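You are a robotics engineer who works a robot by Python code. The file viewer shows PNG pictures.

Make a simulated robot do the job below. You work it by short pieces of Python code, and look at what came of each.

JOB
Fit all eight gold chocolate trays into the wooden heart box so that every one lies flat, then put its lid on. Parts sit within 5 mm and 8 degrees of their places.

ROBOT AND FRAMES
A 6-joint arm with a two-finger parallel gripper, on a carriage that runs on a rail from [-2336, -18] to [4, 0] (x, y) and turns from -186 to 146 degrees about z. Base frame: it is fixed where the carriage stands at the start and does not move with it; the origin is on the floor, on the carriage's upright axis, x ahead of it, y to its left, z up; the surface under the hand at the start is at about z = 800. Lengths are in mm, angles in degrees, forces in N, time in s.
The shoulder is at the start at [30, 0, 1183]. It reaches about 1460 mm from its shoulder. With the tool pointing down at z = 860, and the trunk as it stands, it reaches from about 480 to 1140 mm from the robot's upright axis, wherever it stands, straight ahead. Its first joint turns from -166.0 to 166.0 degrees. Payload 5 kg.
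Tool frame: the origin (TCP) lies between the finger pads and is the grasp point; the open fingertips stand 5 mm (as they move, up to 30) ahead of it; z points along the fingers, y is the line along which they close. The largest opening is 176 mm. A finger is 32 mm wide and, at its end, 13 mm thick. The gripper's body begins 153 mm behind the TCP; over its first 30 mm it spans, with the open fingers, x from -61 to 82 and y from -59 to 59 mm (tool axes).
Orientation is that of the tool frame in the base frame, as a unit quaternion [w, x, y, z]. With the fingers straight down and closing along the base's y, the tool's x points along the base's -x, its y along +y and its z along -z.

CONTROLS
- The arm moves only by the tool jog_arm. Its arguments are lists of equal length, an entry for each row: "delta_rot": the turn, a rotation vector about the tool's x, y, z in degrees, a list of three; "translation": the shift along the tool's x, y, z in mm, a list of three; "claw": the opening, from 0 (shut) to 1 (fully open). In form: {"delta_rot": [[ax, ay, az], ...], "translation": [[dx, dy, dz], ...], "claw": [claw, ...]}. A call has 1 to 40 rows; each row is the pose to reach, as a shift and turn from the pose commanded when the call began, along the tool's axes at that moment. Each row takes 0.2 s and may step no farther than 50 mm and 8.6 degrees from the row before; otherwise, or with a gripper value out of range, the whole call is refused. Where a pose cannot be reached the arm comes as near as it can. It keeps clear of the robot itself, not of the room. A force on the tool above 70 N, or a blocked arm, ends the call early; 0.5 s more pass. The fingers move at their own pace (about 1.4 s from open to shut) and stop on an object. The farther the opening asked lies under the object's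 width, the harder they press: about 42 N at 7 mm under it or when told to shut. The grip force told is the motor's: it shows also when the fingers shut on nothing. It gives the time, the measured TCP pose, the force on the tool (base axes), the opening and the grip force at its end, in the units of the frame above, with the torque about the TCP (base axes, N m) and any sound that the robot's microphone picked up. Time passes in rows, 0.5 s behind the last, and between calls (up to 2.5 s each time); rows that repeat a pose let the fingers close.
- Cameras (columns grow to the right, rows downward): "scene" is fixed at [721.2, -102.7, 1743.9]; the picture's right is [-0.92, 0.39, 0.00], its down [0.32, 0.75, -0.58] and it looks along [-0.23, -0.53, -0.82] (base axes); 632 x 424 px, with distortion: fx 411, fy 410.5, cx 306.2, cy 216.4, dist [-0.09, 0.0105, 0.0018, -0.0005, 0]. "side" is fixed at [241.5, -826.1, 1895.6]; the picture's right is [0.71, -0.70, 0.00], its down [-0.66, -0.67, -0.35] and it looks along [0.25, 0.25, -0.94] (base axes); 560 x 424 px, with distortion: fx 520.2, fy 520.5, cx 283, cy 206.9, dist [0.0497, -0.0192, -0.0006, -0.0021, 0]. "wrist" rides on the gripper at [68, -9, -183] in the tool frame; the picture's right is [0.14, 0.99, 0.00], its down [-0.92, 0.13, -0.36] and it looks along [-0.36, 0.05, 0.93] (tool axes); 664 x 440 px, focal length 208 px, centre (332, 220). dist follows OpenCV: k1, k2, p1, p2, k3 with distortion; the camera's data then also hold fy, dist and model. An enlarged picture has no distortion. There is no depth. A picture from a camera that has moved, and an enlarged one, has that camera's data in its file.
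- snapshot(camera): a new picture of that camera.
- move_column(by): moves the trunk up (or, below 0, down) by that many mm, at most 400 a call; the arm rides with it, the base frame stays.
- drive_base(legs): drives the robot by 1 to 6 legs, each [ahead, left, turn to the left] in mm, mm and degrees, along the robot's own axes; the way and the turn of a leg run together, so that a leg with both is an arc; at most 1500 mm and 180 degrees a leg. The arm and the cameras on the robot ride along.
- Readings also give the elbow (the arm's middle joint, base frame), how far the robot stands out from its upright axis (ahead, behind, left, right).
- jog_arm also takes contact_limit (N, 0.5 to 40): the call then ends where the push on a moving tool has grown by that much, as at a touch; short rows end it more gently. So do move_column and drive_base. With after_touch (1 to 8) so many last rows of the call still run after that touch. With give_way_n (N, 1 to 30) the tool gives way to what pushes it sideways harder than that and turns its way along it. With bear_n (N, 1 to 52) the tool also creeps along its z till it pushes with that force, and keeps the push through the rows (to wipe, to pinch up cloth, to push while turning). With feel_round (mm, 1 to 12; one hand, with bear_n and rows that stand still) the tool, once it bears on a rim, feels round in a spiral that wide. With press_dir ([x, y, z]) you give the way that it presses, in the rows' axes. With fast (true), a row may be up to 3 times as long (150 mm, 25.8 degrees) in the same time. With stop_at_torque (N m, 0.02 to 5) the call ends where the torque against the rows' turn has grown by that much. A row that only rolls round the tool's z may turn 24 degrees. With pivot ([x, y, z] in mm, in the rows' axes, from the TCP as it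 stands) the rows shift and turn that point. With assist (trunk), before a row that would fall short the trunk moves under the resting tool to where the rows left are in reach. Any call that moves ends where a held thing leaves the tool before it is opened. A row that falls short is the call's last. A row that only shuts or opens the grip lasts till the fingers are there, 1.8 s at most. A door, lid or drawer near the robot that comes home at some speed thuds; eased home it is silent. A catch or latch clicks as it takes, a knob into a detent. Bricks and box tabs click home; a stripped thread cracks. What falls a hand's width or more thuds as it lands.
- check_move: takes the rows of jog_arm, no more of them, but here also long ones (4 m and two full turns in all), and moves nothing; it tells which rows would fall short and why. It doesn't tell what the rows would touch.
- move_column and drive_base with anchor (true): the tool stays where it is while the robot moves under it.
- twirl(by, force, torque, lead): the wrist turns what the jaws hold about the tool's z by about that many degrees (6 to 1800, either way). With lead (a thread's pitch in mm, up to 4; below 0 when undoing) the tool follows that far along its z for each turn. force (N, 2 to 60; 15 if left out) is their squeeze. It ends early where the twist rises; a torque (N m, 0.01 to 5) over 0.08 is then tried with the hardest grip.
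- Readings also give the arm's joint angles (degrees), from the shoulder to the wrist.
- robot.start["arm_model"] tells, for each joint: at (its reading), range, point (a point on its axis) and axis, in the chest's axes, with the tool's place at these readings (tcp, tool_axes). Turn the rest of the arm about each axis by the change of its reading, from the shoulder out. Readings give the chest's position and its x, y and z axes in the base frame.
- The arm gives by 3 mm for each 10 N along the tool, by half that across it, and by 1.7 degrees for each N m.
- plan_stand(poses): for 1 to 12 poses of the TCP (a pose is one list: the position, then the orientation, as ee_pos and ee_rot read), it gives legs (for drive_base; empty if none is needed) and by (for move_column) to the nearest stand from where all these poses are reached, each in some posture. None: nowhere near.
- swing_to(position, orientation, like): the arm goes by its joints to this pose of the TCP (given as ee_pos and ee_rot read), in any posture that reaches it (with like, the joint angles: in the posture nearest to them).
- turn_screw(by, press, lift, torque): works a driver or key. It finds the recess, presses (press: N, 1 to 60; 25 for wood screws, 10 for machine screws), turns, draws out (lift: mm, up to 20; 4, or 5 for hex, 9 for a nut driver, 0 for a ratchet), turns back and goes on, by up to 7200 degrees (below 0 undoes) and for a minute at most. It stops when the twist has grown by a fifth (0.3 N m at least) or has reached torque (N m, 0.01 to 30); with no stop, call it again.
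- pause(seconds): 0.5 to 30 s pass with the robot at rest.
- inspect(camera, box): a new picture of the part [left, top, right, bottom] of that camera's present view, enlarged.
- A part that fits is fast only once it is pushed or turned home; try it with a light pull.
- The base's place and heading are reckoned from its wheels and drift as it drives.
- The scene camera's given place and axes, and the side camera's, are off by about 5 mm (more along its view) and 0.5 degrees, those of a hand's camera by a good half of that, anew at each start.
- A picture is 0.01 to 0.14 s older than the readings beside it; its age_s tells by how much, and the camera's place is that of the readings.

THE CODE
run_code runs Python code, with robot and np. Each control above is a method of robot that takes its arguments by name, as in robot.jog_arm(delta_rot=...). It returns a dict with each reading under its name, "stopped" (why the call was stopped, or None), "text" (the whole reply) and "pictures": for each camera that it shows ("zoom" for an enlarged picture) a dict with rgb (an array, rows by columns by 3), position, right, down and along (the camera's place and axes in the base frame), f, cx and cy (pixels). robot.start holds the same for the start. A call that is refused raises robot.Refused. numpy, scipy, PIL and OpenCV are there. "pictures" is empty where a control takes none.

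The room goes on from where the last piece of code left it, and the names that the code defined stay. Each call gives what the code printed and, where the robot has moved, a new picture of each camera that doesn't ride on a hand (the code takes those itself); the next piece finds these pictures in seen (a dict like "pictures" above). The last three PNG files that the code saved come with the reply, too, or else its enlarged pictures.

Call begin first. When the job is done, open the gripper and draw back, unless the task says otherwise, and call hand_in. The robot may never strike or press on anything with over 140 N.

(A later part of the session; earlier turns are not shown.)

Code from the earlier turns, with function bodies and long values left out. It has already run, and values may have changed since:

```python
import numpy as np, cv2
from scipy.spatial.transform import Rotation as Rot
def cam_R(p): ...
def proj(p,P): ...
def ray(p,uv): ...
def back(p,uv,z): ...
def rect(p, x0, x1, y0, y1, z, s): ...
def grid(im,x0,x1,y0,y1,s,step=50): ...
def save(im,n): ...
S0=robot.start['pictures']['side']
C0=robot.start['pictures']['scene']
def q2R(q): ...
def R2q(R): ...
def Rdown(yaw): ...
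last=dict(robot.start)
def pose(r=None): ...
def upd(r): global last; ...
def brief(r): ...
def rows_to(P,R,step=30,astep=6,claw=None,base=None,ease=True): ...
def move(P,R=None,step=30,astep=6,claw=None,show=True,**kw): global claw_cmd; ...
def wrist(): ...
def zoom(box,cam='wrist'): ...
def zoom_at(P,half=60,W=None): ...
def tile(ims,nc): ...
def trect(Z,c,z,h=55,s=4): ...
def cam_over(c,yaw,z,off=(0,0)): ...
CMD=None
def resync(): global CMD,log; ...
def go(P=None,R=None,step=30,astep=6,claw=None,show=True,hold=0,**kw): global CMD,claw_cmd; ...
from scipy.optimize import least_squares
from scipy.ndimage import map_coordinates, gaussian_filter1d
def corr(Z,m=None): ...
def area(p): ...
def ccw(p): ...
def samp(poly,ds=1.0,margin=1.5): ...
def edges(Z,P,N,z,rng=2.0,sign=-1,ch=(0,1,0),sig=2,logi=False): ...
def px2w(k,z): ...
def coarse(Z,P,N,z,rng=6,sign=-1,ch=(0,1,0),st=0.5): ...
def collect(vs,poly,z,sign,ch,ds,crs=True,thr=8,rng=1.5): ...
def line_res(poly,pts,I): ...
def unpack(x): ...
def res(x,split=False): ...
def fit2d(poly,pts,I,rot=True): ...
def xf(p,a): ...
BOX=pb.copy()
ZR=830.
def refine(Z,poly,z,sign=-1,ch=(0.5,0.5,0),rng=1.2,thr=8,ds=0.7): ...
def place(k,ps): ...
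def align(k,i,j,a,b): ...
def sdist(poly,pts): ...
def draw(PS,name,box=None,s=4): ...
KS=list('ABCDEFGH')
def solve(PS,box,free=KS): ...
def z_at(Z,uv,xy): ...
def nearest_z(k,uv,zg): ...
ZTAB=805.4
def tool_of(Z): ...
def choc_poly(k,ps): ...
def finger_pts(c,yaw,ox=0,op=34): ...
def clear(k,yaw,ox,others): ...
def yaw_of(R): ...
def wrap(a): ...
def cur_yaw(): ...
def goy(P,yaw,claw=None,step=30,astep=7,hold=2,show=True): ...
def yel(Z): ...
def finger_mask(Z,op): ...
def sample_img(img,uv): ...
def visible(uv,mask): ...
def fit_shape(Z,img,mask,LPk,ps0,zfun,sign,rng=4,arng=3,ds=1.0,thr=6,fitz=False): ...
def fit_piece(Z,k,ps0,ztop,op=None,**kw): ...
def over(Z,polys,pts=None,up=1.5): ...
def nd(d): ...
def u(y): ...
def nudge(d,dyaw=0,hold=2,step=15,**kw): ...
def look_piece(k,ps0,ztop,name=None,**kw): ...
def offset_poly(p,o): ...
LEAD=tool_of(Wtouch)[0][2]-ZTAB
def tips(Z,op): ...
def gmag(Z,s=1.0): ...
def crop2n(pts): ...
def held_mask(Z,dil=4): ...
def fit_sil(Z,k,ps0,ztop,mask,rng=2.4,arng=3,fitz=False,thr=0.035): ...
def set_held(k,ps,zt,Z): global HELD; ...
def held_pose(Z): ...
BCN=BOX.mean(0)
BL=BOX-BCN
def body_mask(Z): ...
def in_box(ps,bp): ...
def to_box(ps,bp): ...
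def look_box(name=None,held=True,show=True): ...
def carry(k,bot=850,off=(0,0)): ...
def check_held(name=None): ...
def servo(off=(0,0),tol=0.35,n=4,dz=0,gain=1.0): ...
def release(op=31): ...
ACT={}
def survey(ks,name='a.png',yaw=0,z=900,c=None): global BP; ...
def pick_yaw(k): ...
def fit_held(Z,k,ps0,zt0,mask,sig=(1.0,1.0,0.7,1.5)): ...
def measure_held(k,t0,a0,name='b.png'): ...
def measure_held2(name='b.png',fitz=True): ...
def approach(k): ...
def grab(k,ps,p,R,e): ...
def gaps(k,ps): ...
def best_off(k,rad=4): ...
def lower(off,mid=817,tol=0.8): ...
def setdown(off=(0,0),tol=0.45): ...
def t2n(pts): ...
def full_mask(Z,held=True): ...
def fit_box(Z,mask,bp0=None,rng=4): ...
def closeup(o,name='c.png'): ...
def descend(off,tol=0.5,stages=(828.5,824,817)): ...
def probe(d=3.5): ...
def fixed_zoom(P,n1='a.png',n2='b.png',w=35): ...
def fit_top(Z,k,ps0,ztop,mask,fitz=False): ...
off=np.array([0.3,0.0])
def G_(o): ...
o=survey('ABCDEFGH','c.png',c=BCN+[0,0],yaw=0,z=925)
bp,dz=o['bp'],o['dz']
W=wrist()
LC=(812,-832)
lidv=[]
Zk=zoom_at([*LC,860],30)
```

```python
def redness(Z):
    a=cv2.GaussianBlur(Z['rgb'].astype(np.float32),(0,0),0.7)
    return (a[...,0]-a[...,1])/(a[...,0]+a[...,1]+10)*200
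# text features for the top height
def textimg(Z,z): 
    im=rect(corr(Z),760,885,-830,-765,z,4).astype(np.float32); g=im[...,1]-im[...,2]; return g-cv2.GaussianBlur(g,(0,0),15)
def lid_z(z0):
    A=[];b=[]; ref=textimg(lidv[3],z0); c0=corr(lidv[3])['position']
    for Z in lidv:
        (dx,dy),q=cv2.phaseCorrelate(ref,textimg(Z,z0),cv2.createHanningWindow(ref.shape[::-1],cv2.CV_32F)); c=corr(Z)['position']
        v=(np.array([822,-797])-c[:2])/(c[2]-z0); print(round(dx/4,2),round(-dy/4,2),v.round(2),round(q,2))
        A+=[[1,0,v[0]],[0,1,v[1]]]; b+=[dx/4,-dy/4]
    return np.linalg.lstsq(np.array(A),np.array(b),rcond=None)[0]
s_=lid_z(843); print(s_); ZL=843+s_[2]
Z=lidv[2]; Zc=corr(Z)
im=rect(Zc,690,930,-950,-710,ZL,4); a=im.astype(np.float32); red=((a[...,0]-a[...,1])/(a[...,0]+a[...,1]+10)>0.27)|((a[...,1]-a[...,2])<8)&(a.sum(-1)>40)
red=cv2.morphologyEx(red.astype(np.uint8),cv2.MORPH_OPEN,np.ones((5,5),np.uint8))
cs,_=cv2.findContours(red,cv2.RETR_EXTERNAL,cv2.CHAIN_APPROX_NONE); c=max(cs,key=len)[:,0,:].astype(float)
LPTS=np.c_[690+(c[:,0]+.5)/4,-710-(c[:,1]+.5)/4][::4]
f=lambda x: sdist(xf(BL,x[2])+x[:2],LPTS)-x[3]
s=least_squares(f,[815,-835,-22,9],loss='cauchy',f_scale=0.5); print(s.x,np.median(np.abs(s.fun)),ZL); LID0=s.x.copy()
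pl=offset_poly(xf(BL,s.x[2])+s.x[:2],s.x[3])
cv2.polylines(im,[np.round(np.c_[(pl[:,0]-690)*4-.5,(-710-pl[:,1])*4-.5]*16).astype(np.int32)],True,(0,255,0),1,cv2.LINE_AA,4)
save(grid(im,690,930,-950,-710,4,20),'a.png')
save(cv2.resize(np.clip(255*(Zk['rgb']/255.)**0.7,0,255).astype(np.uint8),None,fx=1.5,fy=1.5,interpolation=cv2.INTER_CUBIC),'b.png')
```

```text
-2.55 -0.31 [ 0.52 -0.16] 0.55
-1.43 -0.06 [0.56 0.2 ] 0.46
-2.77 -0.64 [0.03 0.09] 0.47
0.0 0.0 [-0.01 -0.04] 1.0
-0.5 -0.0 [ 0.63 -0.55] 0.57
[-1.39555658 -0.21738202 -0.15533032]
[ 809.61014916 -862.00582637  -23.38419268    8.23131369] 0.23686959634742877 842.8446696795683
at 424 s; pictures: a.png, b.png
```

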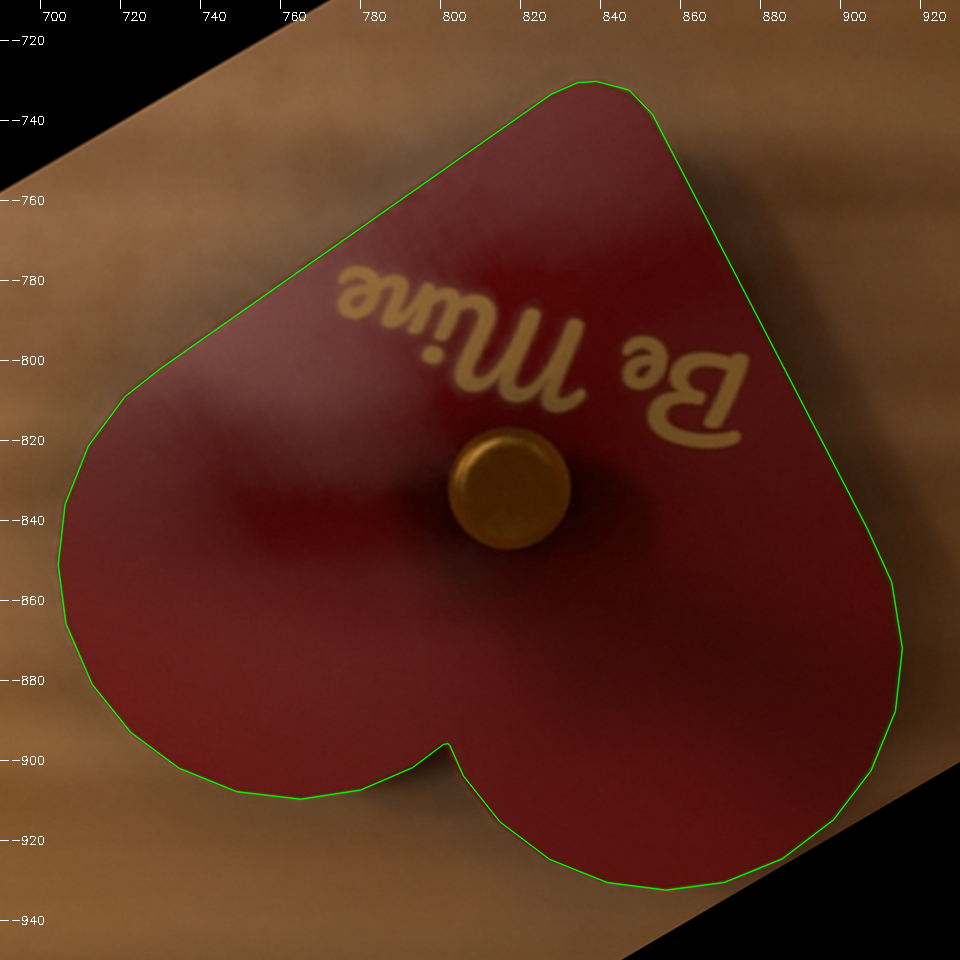

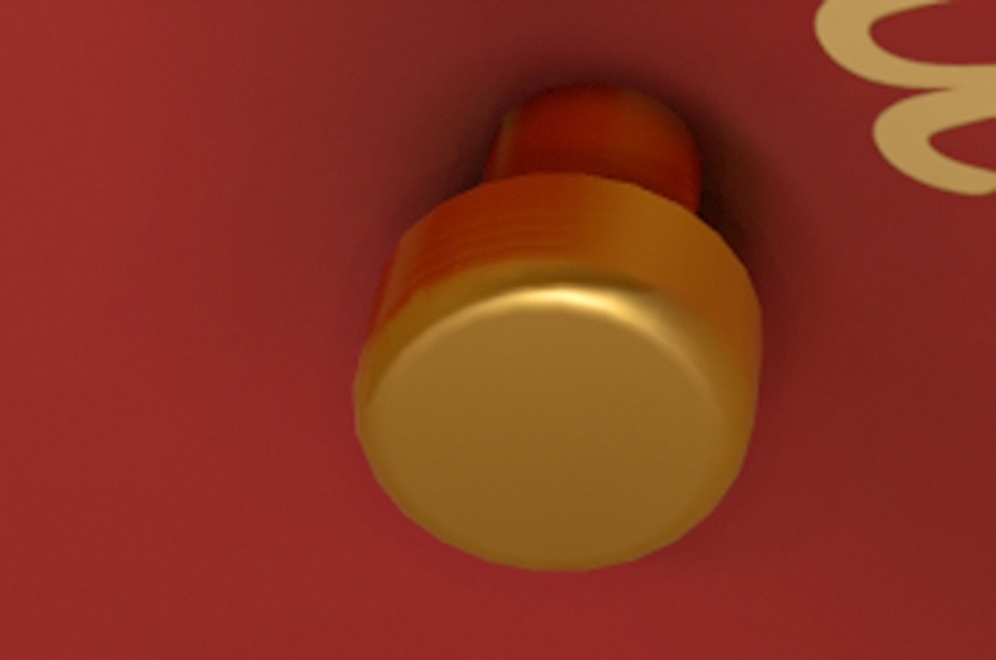

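```python
kc=back(corr(lidv[2]),proj(corr(lidv[2]),[[690+510.5/4,-710-489/4,ZL]]),868)[0,:2]; print('knob (view 2)',kc)
KN=kc+[1.0,0.3]
print('top',z_at(Zk,[(552/1.5,430/1.5)],KN))
cam=corr(Zk)['position']; dirn=(cam[:2]-KN)/np.linalg.norm(cam[:2]-KN)
print('head bottom',z_at(Zk,[(580/1.5,173/1.5)],KN+dirn*13.8),'stem foot',z_at(Zk,[(600/1.5,84/1.5)],KN+dirn*7.5))
print('dia',np.linalg.norm(np.diff(back(corr(Zk),[(354/1.5,385/1.5),(760/1.5,385/1.5)],866),axis=0)))
def centroid(p):
    q=np.roll(p,-1,0); c=p[:,0]*q[:,1]-q[:,0]*p[:,1]; return ((p+q)*c[:,None]).sum(0)/(3*c.sum())
KL=xf(kc-LID0[:2],-LID0[2]); print('knob in box frame',KL+BCN,'centroid',centroid(offset_poly(BOX,8.3)))
def Rtilt(yaw,t): return Rdown(yaw)*Rot.from_euler('y',-t,degrees=True)
print(Rtilt(-45,9).apply([0,0,1]))
for t in (5,7,9,11):
    R=Rtilt(-46,t)
    for dz in (0,45):
        P=np.r_[KN,860+dz]-R.apply([0,0,LEAD-11])
        rows=rows_to(P,R,base=CMD); print(t,dz,robot.check_move(**rows)['text'][:150])
```

```text
knob (view 2) [ 817.30247451 -831.38994684]
top (np.float64(868.893428577057), np.float64(1.4105667648280218))
head bottom (np.float64(859.3762156846788), np.float64(0.16149077938316544)) stem foot (np.float64(843.362654293649), np.float64(0.4548922326495703))
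dia 28.319060743097644
knob in box frame [ 807.77057224 -557.09815622] centroid [ 809.73017602 -567.12671568]
[ 0.11061587 -0.11061587 -0.98768834]
5 0 every row is in reach
5 45 every row is in reach
7 0 every row is in reach
7 45 every row is in reach
9 0 every row is in reach
9 45 every row is in reach
11 0 every row is in reach
11 45 every row is in reach
at 424 s; pictures: scene, side
```

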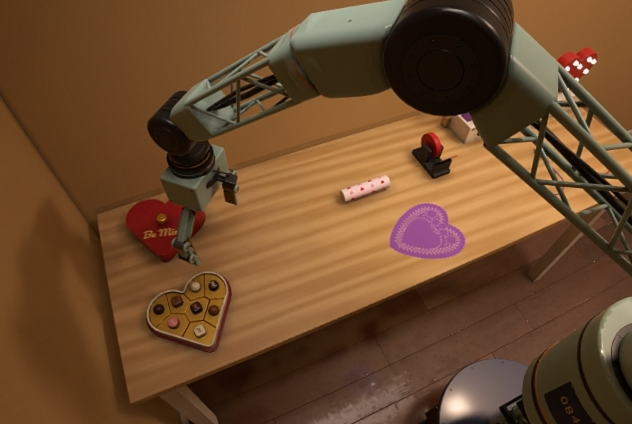

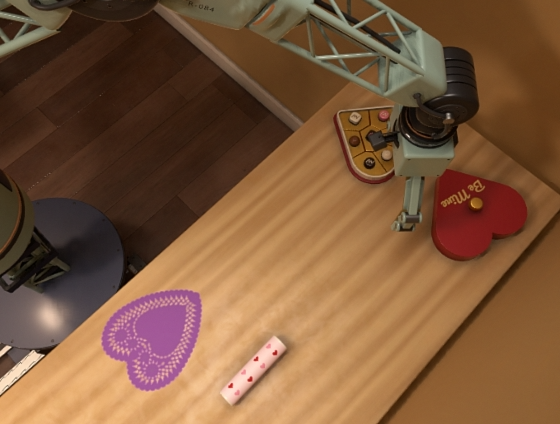

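```python
RL=Rtilt(-46,8); LD=8.25
LO=offset_poly(BL,LD)
# tidy the notch, where the offset makes tiny edges
keep=np.linalg.norm(np.roll(LO,-1,0)-LO,axis=1)>1.5; LO=LO[keep]
HL=ZL-ZTAB
def lid_fit(Z,T0_,R0_,mask,dof6=False,rng=3,name=None):
    # T: point of the lid's frame on its top face, R: its turn
    Zc=corr(Z); img=redness(Z); P0,N0,I=samp(LO,1.5,2.0)
    A0=np.c_[P0,np.zeros(len(P0))]; N3=np.c_[N0,np.zeros(len(P0))]
    near=((Zc['position']-(T0_+R0_.apply(A0)))*R0_.apply(N3)).sum(1)
    use=np.abs(near)>4; A0[:,2]=np.where(near>0,-HL+0.3,-0.4); A0,N3=A0[use],N3[use]
    def pose_(x): return T0_+x[:3],Rot.from_rotvec(x[3:],degrees=True)*R0_
    x=np.zeros(6); best=(-1e9,x)
    for dx in np.arange(-rng,rng+.01,.75):
        for dy in np.arange(-rng,rng+.01,.75):
            T,R=pose_(np.r_[dx,dy,0,0,0,0]); ua=proj(Zc,T+R.apply(A0-N3*.8)); ub=proj(Zc,T+R.apply(A0+N3*.8))
            sc=(np.clip(sample_img(img,ua)-sample_img(img,ub),-10,40)*visible(ua,mask)).sum()
            if sc>best[0]: best=(sc,np.r_[dx,dy,0,0,0,0])
    x=best[1]
    for it in range(3):
        T,R=pose_(x); t=np.arange(-2,2.01,.1)*(1.5 if it==0 else 1); Q=A0[:,None]+t[None,:,None]*N3[:,None]
        uv=proj(Zc,T+R.apply(Q.reshape(-1,3))).reshape(len(A0),len(t),2)
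        g=-gaussian_filter1d(sample_img(img,uv),2,axis=1,order=1)*10; j=g.argmax(1); ar=np.arange(len(A0)); uj=uv[ar,j]
        ok=(g[ar,j]>10)&(j>1)&(j<len(t)-2)&visible(uj,mask); d=ray(Zc,uj[ok])
        def f(x):
            T,R=pose_(x); o=R.inv().apply(Zc['position']-T); dd=R.inv().apply(d); p=o+dd*((A0[ok,2]-o[2])/dd[:,2])[:,None]
            return np.r_[((p-A0[ok])*N3[ok]).sum(1),x[3:5]*(0.1 if dof6 else 100),x[2]*0.05]
        s=least_squares(f,x,loss='cauchy',f_scale=0.3); x=s.x
    T,R=pose_(x); print('lid fit',x.round(2),'n',ok.sum(),'med',np.median(np.abs(s.fun)).round(2))
    if name:
        im=over(Z,[],uj[ok],2)
        for z,c in((-.4,(0,255,255)),(-HL,(0,120,255))):
            uv=(proj(Zc,T+R.apply(np.c_[LO,np.full(len(LO),z)]))+.5)*2-.5; cv2.polylines(im,[np.round(uv*16).astype(np.int32)],True,c,1,cv2.LINE_AA,4)
        save(im,name)
    return T,R
def Rz(a): return Rot.from_euler('z',a,degrees=True)
PG=np.r_[KN,864]-RL.apply([0,0,12])
go([740,-750,930],Rtilt(-46,4),claw=52/176,show=False)
go(PG+[0,0,38],RL,hold=2,step=20); upd(robot.pause(seconds=0.5))
Z=zoom_at([*LC,835],125)
T,R=lid_fit(Z,np.r_[LID0[:2]+[1,.3],ZL],Rz(LID0[2]),body_mask(Z)|finger_mask(Z,last['opening']),name='a.png')
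p,Rt=tool_of(Z); kn=T+R.apply(np.r_[KL,864-ZL]); print('knob',kn.round(1),'in tool',Rt.inv().apply(kn-p).round(1))
save(zoom_at(kn,35)['rgb'],'b.png')
```

```text
t=427.6 pos=[819.0, -829.7, 914.4] yaw=-45.78 tilt=7.82 F=[-0.2, -0.9, 0.1] M=[-0.02, 0.03, 0.0] open=51.6 gf=0.1 stop=None j=[46.5, 73.0, 0.0, 32.8, 0.2, 66.3, -0.8]
lid fit [-0.44  0.84 -0.59  0.    0.   -0.11] n 221 med 0.1
knob [ 817.9 -830.3  863.4] in tool [ 7.7 -2.1 49.6]
at 428 s; pictures: scene, side, a.png, b.png
```

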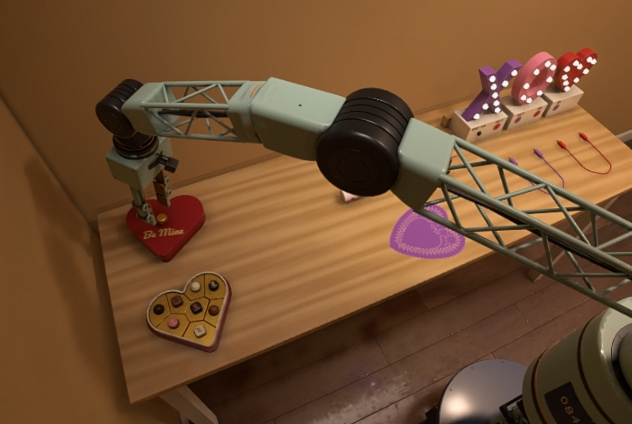

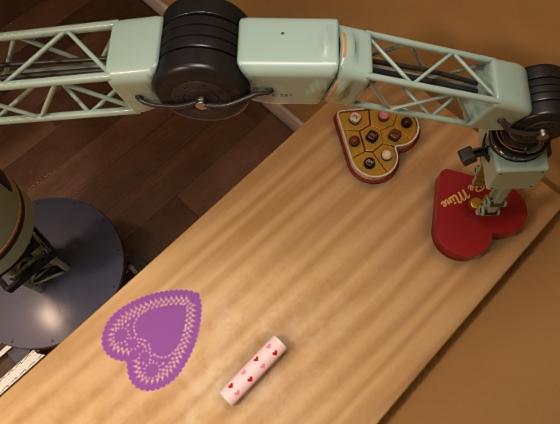

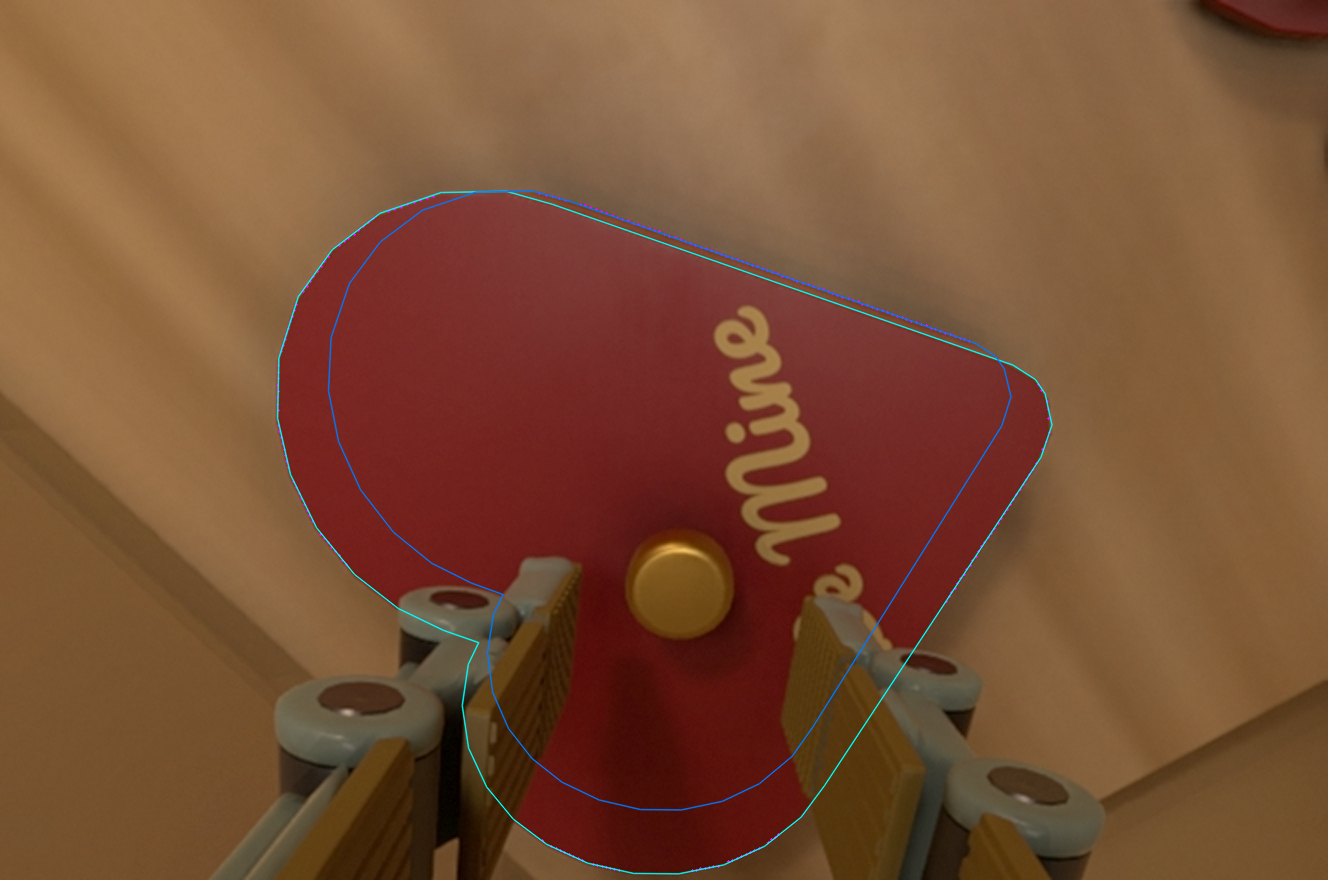

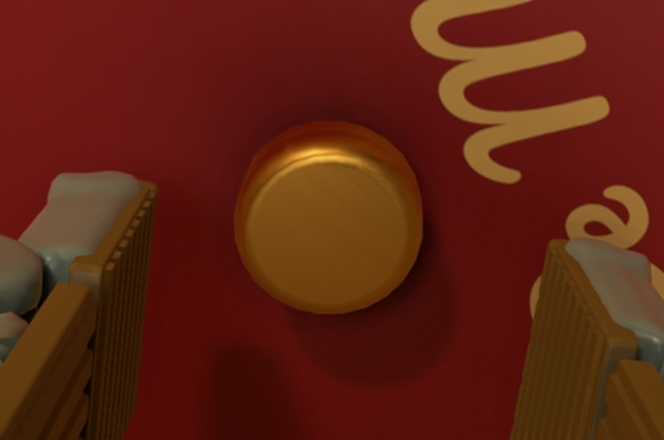

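```python
d=Rt.apply(Rt.inv().apply(kn-p)-[0,0.6,12])
nudge([*d[:2],-10],show=False)
r=nudge([0,0,d[2]+10],step=3.5,hold=0,contact_limit=5); assert not r['stopped']
upd(robot.pause(seconds=0.5))
Z=zoom_at([*LC,835],125)
T,R=lid_fit(Z,T,R,body_mask(Z)|finger_mask(Z,last['opening']))
p,Rt=tool_of(Z); kn=T+R.apply(np.r_[KL,864-ZL]); e=Rt.inv().apply(kn-p); print('knob in tool',e.round(1))
if abs(e[1]-0.6)>1: nudge(Rt.apply([0,e[1]-0.6,0]),show=False)
go(claw=33/176,hold=1,show=False)
r=go(claw=18/176,hold=3)
Z=zoom_at([*LC,835],125)
T,R=lid_fit(Z,T,R,body_mask(Z)|finger_mask(Z,last['opening']))
p,Rt=tool_of(Z); LT0=Rt.inv().apply(T-p); LR0=Rt.inv()*R
r=nudge([-3,3,25],step=3,hold=3); r=upd(robot.pause(seconds=1.5)); print(brief(r))
W=wrist(); p,Rt=tool_of(W); T=p+Rt.apply(LT0); R=Rt*LR0
Z=zoom_at([T[0],T[1]+25,T[2]-8],125,W); p,Rt=tool_of(Z)
T,R=lid_fit(Z,p+Rt.apply(LT0),Rt*LR0,body_mask(Z)|finger_mask(Z,last['opening']),dof6=True,name='a.png')
fixed_zoom([815,-835,860],'b.png','c.png',w=65)
```

```text
t=431.1 pos=[815.3, -828.7, 874.6] yaw=-45.78 tilt=7.82 F=[-0.8, 0.0, -1.4] M=[0.03, 0.03, -0.01] open=51.6 gf=0.1 stop=None j=[46.6, 74.3, 0.0, 34.8, 0.2, 63.0, -1.0]
lid fit [ 0.4  -0.49  1.41  0.    0.   -0.06] n 192 med 0.1
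knob in tool [ 0.   0.4 11. ]
t=433.9 pos=[814.5, -830.4, 873.9] yaw=-45.88 tilt=7.86 F=[-0.2, 0.6, 0.2] M=[0.18, -0.17, 0.05] open=27.4 gf=35.2 stop=None j=[46.6, 74.2, 0.0, 35.0, 0.2, 63.0, -1.0]
lid fit [-0.53  0.12  0.18  0.    0.    0.07] n 176 med 0.1
t=436.4 pos=[812.1, -826.6, 899.2] yaw=-45.78 tilt=7.82 F=[0.4, 0.4, -0.9] M=[0.03, -0.01, 0.02] open=27.4 gf=35.1 stop=None j=[46.6, 72.3, 0.0, 36.5, 0.2, 63.4, -1.0]
t=437.9 pos=[812.1, -826.6, 899.3] yaw=-45.78 tilt=7.82 F=[0.1, 0.2, -1.4] M=[0.01, -0.01, 0.02] open=27.4 gf=35.1 stop=None j=[46.6, 72.3, 0.0, 36.5, 0.2, 63.4, -1.0]
lid fit [ 0.47  0.5   0.14 -0.64  0.8  -0.19] n 184 med 0.09
at 438 s; pictures: scene, side, a.png, b.png, c.png
```

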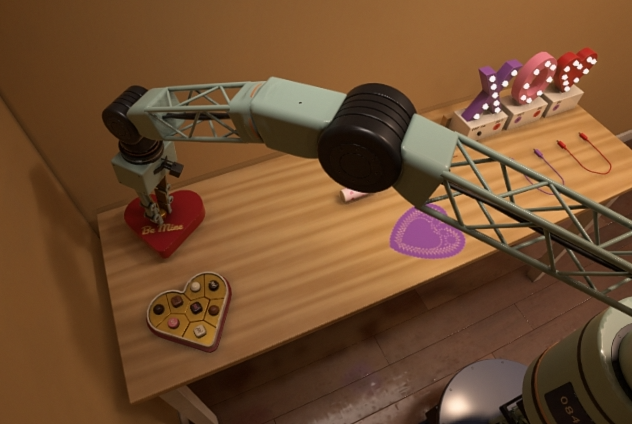

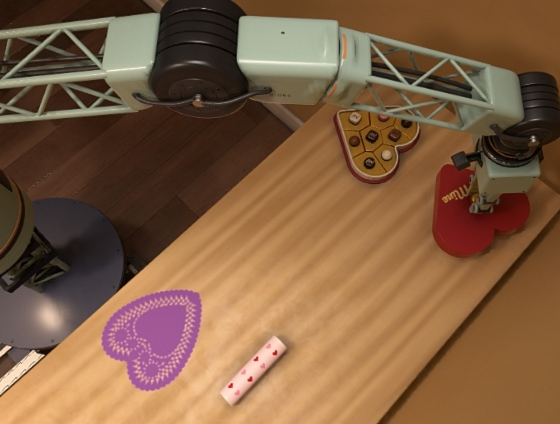

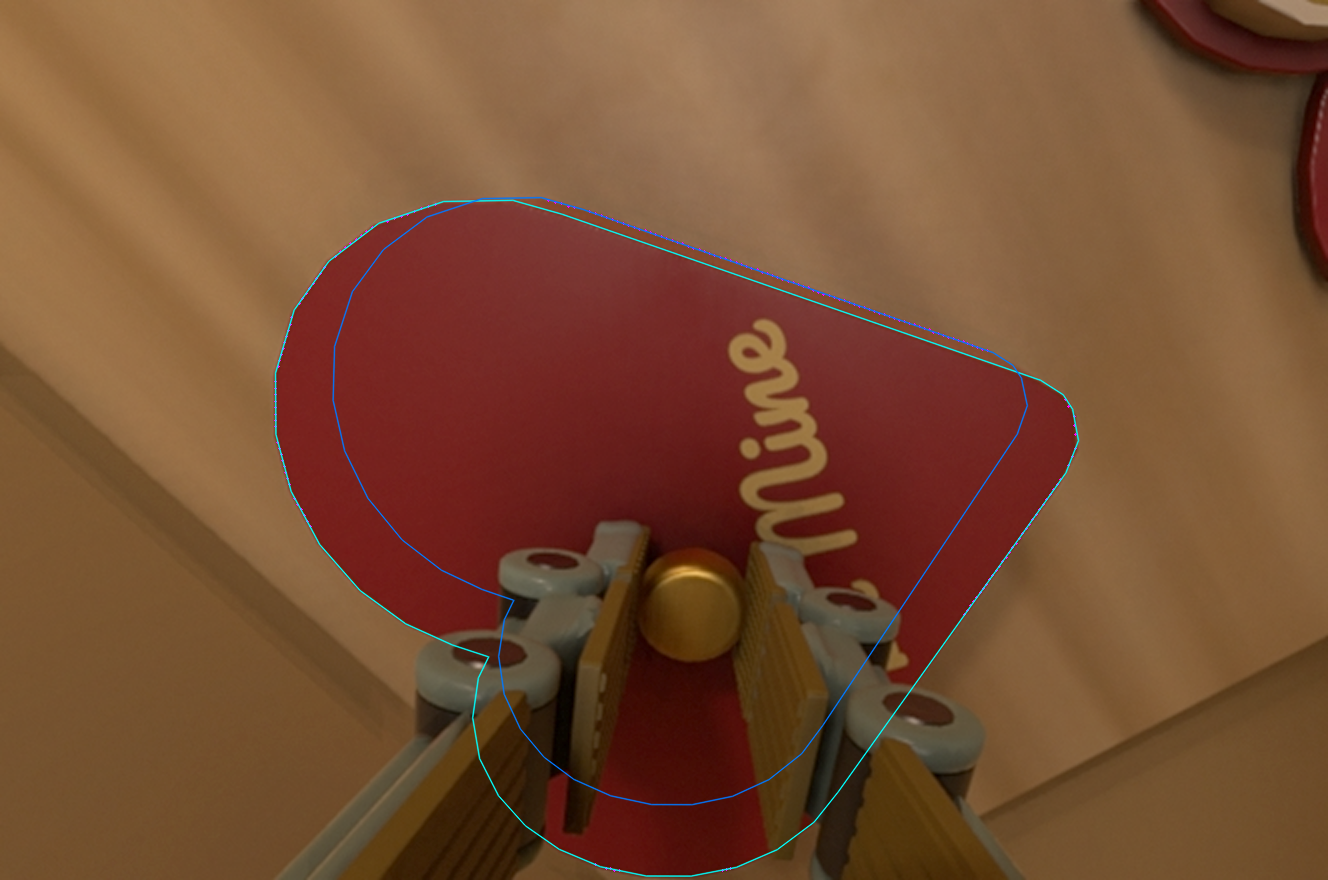

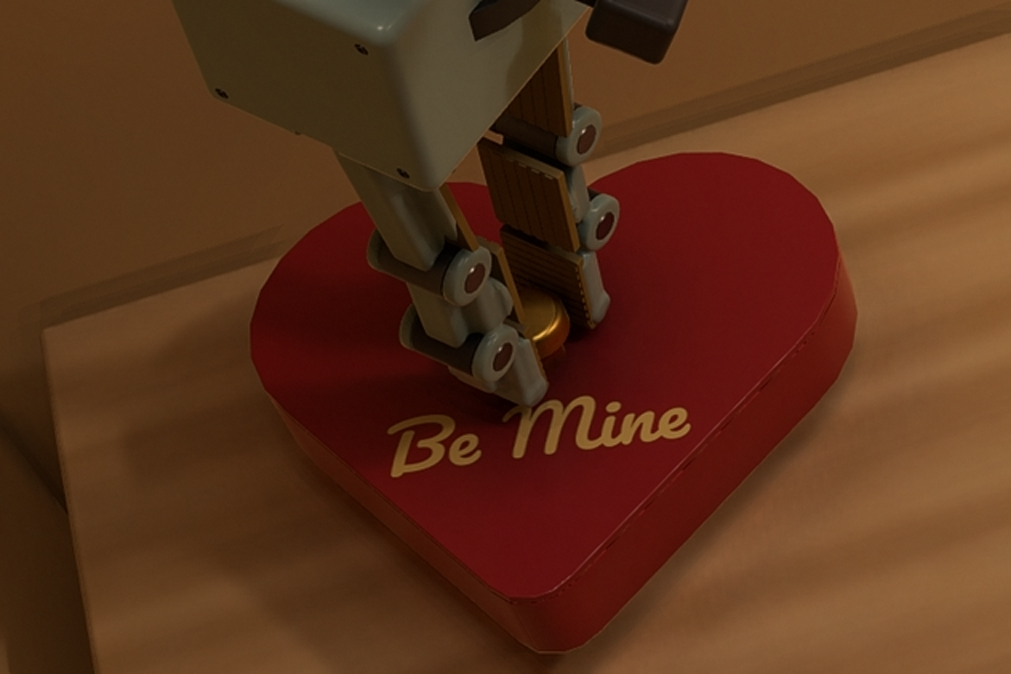

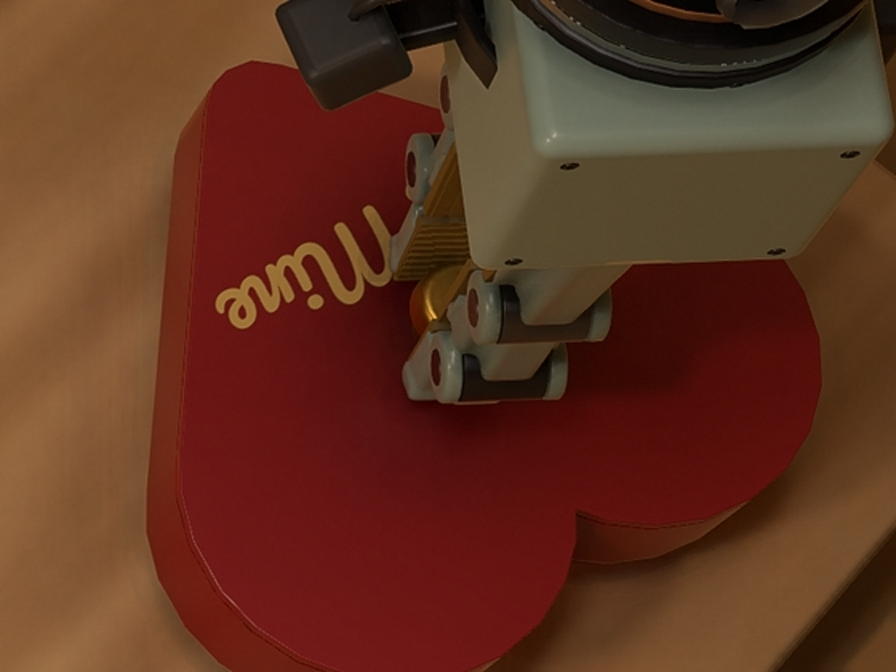

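```python
def lid_mask(Z): return body_mask(Z)|held_mask(Z,int(4+Z['f']*0.012))
def measure_lid(name=None,setit=True):
    global LT,LR
    W=wrist(); p,Rt=tool_of(W); T=p+Rt.apply(LT); R=Rt*LR
    Z=zoom_at(T+R.apply([-3,22,-8]),125,W); p,Rt=tool_of(Z)
    T,R=lid_fit(Z,p+Rt.apply(LT),Rt*LR,lid_mask(Z),dof6=True,rng=0.75,name=name)
    if setit: LT=Rt.inv().apply(T-p); LR=Rt.inv()*R
    print('lid in world',T.round(1),R.as_rotvec(degrees=True).round(2)); return T,R
LT,LR=LT0.copy(),LR0
T,R=measure_lid()
def tool_for(xy,yaw,bot):
    Rt=Rz(yaw)*LR.inv(); return np.r_[xy,bot+HL]-Rt.apply(LT),Rt
BW=np.r_[BCN+[1.2,-0.3],0.1]
go(CMD[0]+[-15,15,32],step=6,show=False)
P,Rt=tool_for(BW[:2]+30*u(-25),BW[2],862)
go(P,Rt,step=14,astep=2,hold=2)
P,Rt=tool_for(BW[:2]+30*u(-25),BW[2],852)
go(P,Rt,step=4,hold=2); upd(robot.pause(seconds=0.5))
def lid_hull(Z,T,R,grow=1.5):
    m=np.zeros(Z['rgb'].shape[:2],np.uint8); pl=offset_poly(LO,grow)
    for z in np.linspace(0,-HL,12):
        cv2.fillPoly(m,[np.round(proj(corr(Z),T+R.apply(np.c_[pl,np.full(len(pl),z)]))).astype(np.int32)],1)
    return m
def look_box_lid(name='a.png'):
    Z=zoom_at([*BCN,ZR],118); p,Rt=tool_of(Z); T=p+Rt.apply(LT); R=Rt*LR
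    bp,dz,d=fit_box(Z,lid_mask(Z)|lid_hull(Z,T,R),bp0=BW)
    print('box',np.r_[bp[:2]-BCN,bp[2]].round(2),'dz',round(dz,1),nd(d),'| lid-box',(T[:2]-bp[:2]).round(2),(R.as_rotvec(degrees=True)-[0,0,bp[2]]).round(2),'bottom',round(T[2]-HL-dz,1))
    im=over(Z,[(xf(BL,bp[2])+bp[:2],ZR+dz,(0,255,0))],d['uv'],2)
    uv=(proj(corr(Z),T+R.apply(np.c_[LO,np.full(len(LO),-HL)]))+.5)*2-.5; cv2.polylines(im,[np.round(uv*16).astype(np.int32)],True,(0,120,255),1,cv2.LINE_AA,4)
    save(im,name); return bp,dz,T,R,Z
bp,dz,T,R,Zoff=look_box_lid()
```

```text
lid fit [ 0.34  0.4   0.11 -0.55  0.63 -0.2 ] n 238 med 0.09
lid in world [ 805.8 -857.2  866.8] [ -0.69   0.48 -23.63]
t=443.8 pos=[834.3, -570.4, 930.6] yaw=-21.80 tilt=7.80 F=[-0.1, 0.1, -0.9] M=[0.03, 0.04, 0.03] open=27.4 gf=35.3 stop=None j=[36.4, 54.2, 0.0, 75.3, 4.6, 43.4, -17.7]
t=444.9 pos=[834.5, -570.0, 922.6] yaw=-21.80 tilt=7.80 F=[-0.2, -0.3, -2.0] M=[-0.02, 0.01, -0.01] open=27.4 gf=35.0 stop=None j=[36.4, 54.8, 0.0, 75.4, 4.7, 42.7, -17.9]
box [ 0.32 -0.07  0.31] dz -0.5 {'n': 257, 'med': 0.1} | lid-box [ 29.1  -12.07] [0.42 0.04 0.25] bottom 851.7
at 445 s; pictures: scene, side, a.png
```

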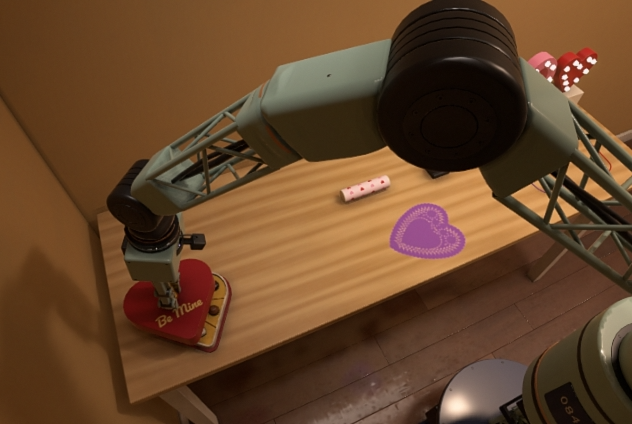

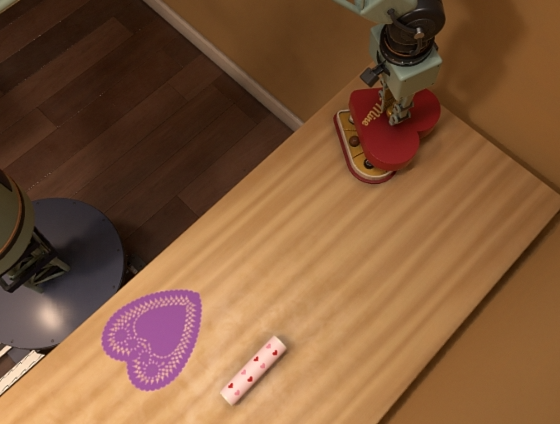

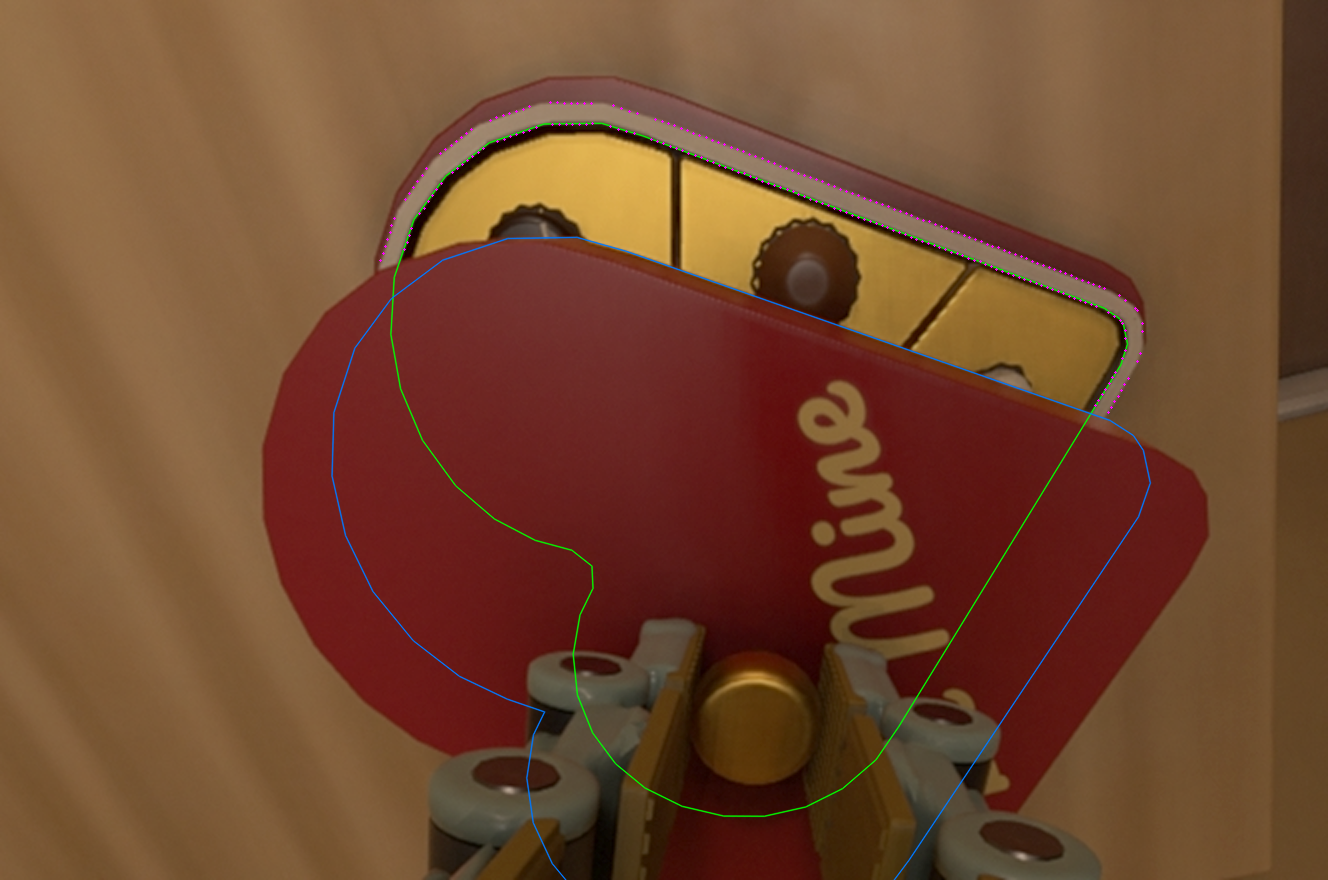

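```python
def ref_edges(Z,bp,dz,T,R):
    Zc=corr(Z); m=lid_mask(Z)|lid_hull(Z,T,R,0.8)
    # table's front edge
    xs=np.arange(690,900,2.); P=np.c_[xs,np.full(len(xs),-417.)]; N=np.tile([0,1.],(len(xs),1))
    uv,t,s=edges(Zc,P,N,ZTAB+dz,8,-1,(.5,.5,0)); ok=(s>10)&visible(uv,m); te=back(Zc,uv[ok],ZTAB+dz)[:,:2]
    # ledge, left side
    Pl,Nl,I=samp(offset_poly(BL,8.3),1.5,2); Pl=xf(Pl,bp[2])+bp[:2]; Nl=xf(Nl,bp[2]); sel=(Nl@u(148.5)>0.995); Pl,Nl=Pl[sel],Nl[sel]
    Zr=dict(Zc); Zr['rgb']=np.repeat(redness(Z)[...,None],3,2)
    near=((Zc['position'][:2]-Pl)*Nl).sum(1).mean(); z=(ZTAB+0.5 if near>0 else 814.5)+dz
    uv2,t,s=edges(Zr,Pl,Nl,z,3,-1,(1,0,0)); ok2=(s>6)&visible(uv2,m); le=back(Zc,uv2[ok2],z)[:,:2]
    return te,le,near
def to_b(p,bp): return xf(p-bp[:2],-bp[2])
def linefit(p,n0):
    n0=u(n0); t0=np.array([-n0[1],n0[0]]); a,b=p@t0,p@n0
    s=least_squares(lambda x: x[0]+x[1]*(a-a.mean())-b,[np.median(b),0],loss='cauchy',f_scale=.2); return s.x[0],np.degrees(s.x[1]),a.mean(),len(p),np.median(np.abs(s.fun))
te,le,near=ref_edges(Zoff,bp,dz,T,R); REF=(linefit(to_b(te,bp),90),linefit(to_b(le,bp),148.5)); print(np.round(REF,2),near)
e=bp[:2]-T[:2]; er=(Rz(bp[2])*R.inv())
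# turn about the lid's centre, and shift
def lid_move(d,er=None,**kw):
    er=er or Rot.identity(); c=CMD[0]+CMD[1].apply(LT+LR.apply([-3,22,-HL]))
    return go(c+er.apply(CMD[0]-c)+np.array(d,float),er*CMD[1],**kw)
lid_move([*e,0],er,step=6,hold=1,show=False)
r=lid_move([0,0,835-(T[2]-HL-dz)],step=2,contact_limit=3); upd(robot.pause(seconds=0.6))
def lid_error(name='a.png'):
    Z=zoom_at([BCN[0]-10,BCN[1]+45,ZR],125); p,Rt=tool_of(Z); T=p+Rt.apply(LT); R=Rt*LR
    te,le,near=ref_edges(Z,BW,0,T,R); a=linefit(to_b(te,BW),90); b=linefit(to_b(le,BW),148.5) if len(le)>5 else None
    print('table edge',np.round(a,2),'ledge',b and np.round(b,2),'near',round(near,1))
    da=a[0]-(REF[0][0]+np.radians(REF[0][1])*(a[2]-REF[0][2]))
    if b:
        db=b[0]-(REF[1][0]+np.radians(REF[1][1])*(b[2]-REF[1][2])); d=np.linalg.solve([u(90),u(148.5)],[da,db])
    else: d=np.array([0,da])
    print('box seen',(BW[:2]+d-BCN).round(2),'to go',(BW[:2]+d-T[:2]).round(2),'lid turn',R.as_rotvec(degrees=True).round(2),'bottom',round(T[2]-HL,1))
    im=over(Z,[],proj(corr(Z),np.c_[np.vstack([te,le]),np.full(len(te)+len(le),ZTAB)]),2); save(im,name)
    return BW[:2]+d-T[:2]
e=lid_error()
c=proj(C0,[815,-520,830]); save(cv2.resize(zoom([c[0]-52,c[1]-35,c[0]+52,c[1]+35],'scene')['rgb'],None,fx=1.8,fy=1.8,interpolation=cv2.INTER_CUBIC),'b.png')
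c=proj(S0,[770,-560,830]); save(cv2.resize(zoom([c[0]-60,c[1]-45,c[0]+60,c[1]+45],'side')['rgb'],None,fx=1.8,fy=1.8,interpolation=cv2.INTER_CUBIC),'c.png')
```

```text
[[ 1.7363e+02 -1.3000e-01  1.4710e+01  6.3000e+01  7.0000e-02]
 [ 9.7130e+01  3.9000e-01 -2.5050e+01  8.3000e+01  4.0000e-02]] -17.08111313674556
t=449.4 pos=[806.0, -557.6, 906.4] yaw=-22.36 tilt=8.18 F=[-0.5, 0.6, -1.1] M=[-0.01, 0.02, -0.02] open=27.4 gf=35.3 stop=None j=[36.7, 53.1, 0.0, 82.1, 4.6, 37.2, -18.0]
table edge [ 1.7259e+02 -2.1000e-01  3.0390e+01  7.6000e+01  6.0000e-02] ledge [ 9.737e+01  2.900e-01 -2.614e+01  8.100e+01  4.000e-02] near 17.3
box seen [ 0.29 -1.3 ] to go [ 0.51 -1.31] lid turn [-0.2  -0.2  -0.06] bottom 834.1
at 450 s; pictures: scene, side, a.png, b.png, c.png
```

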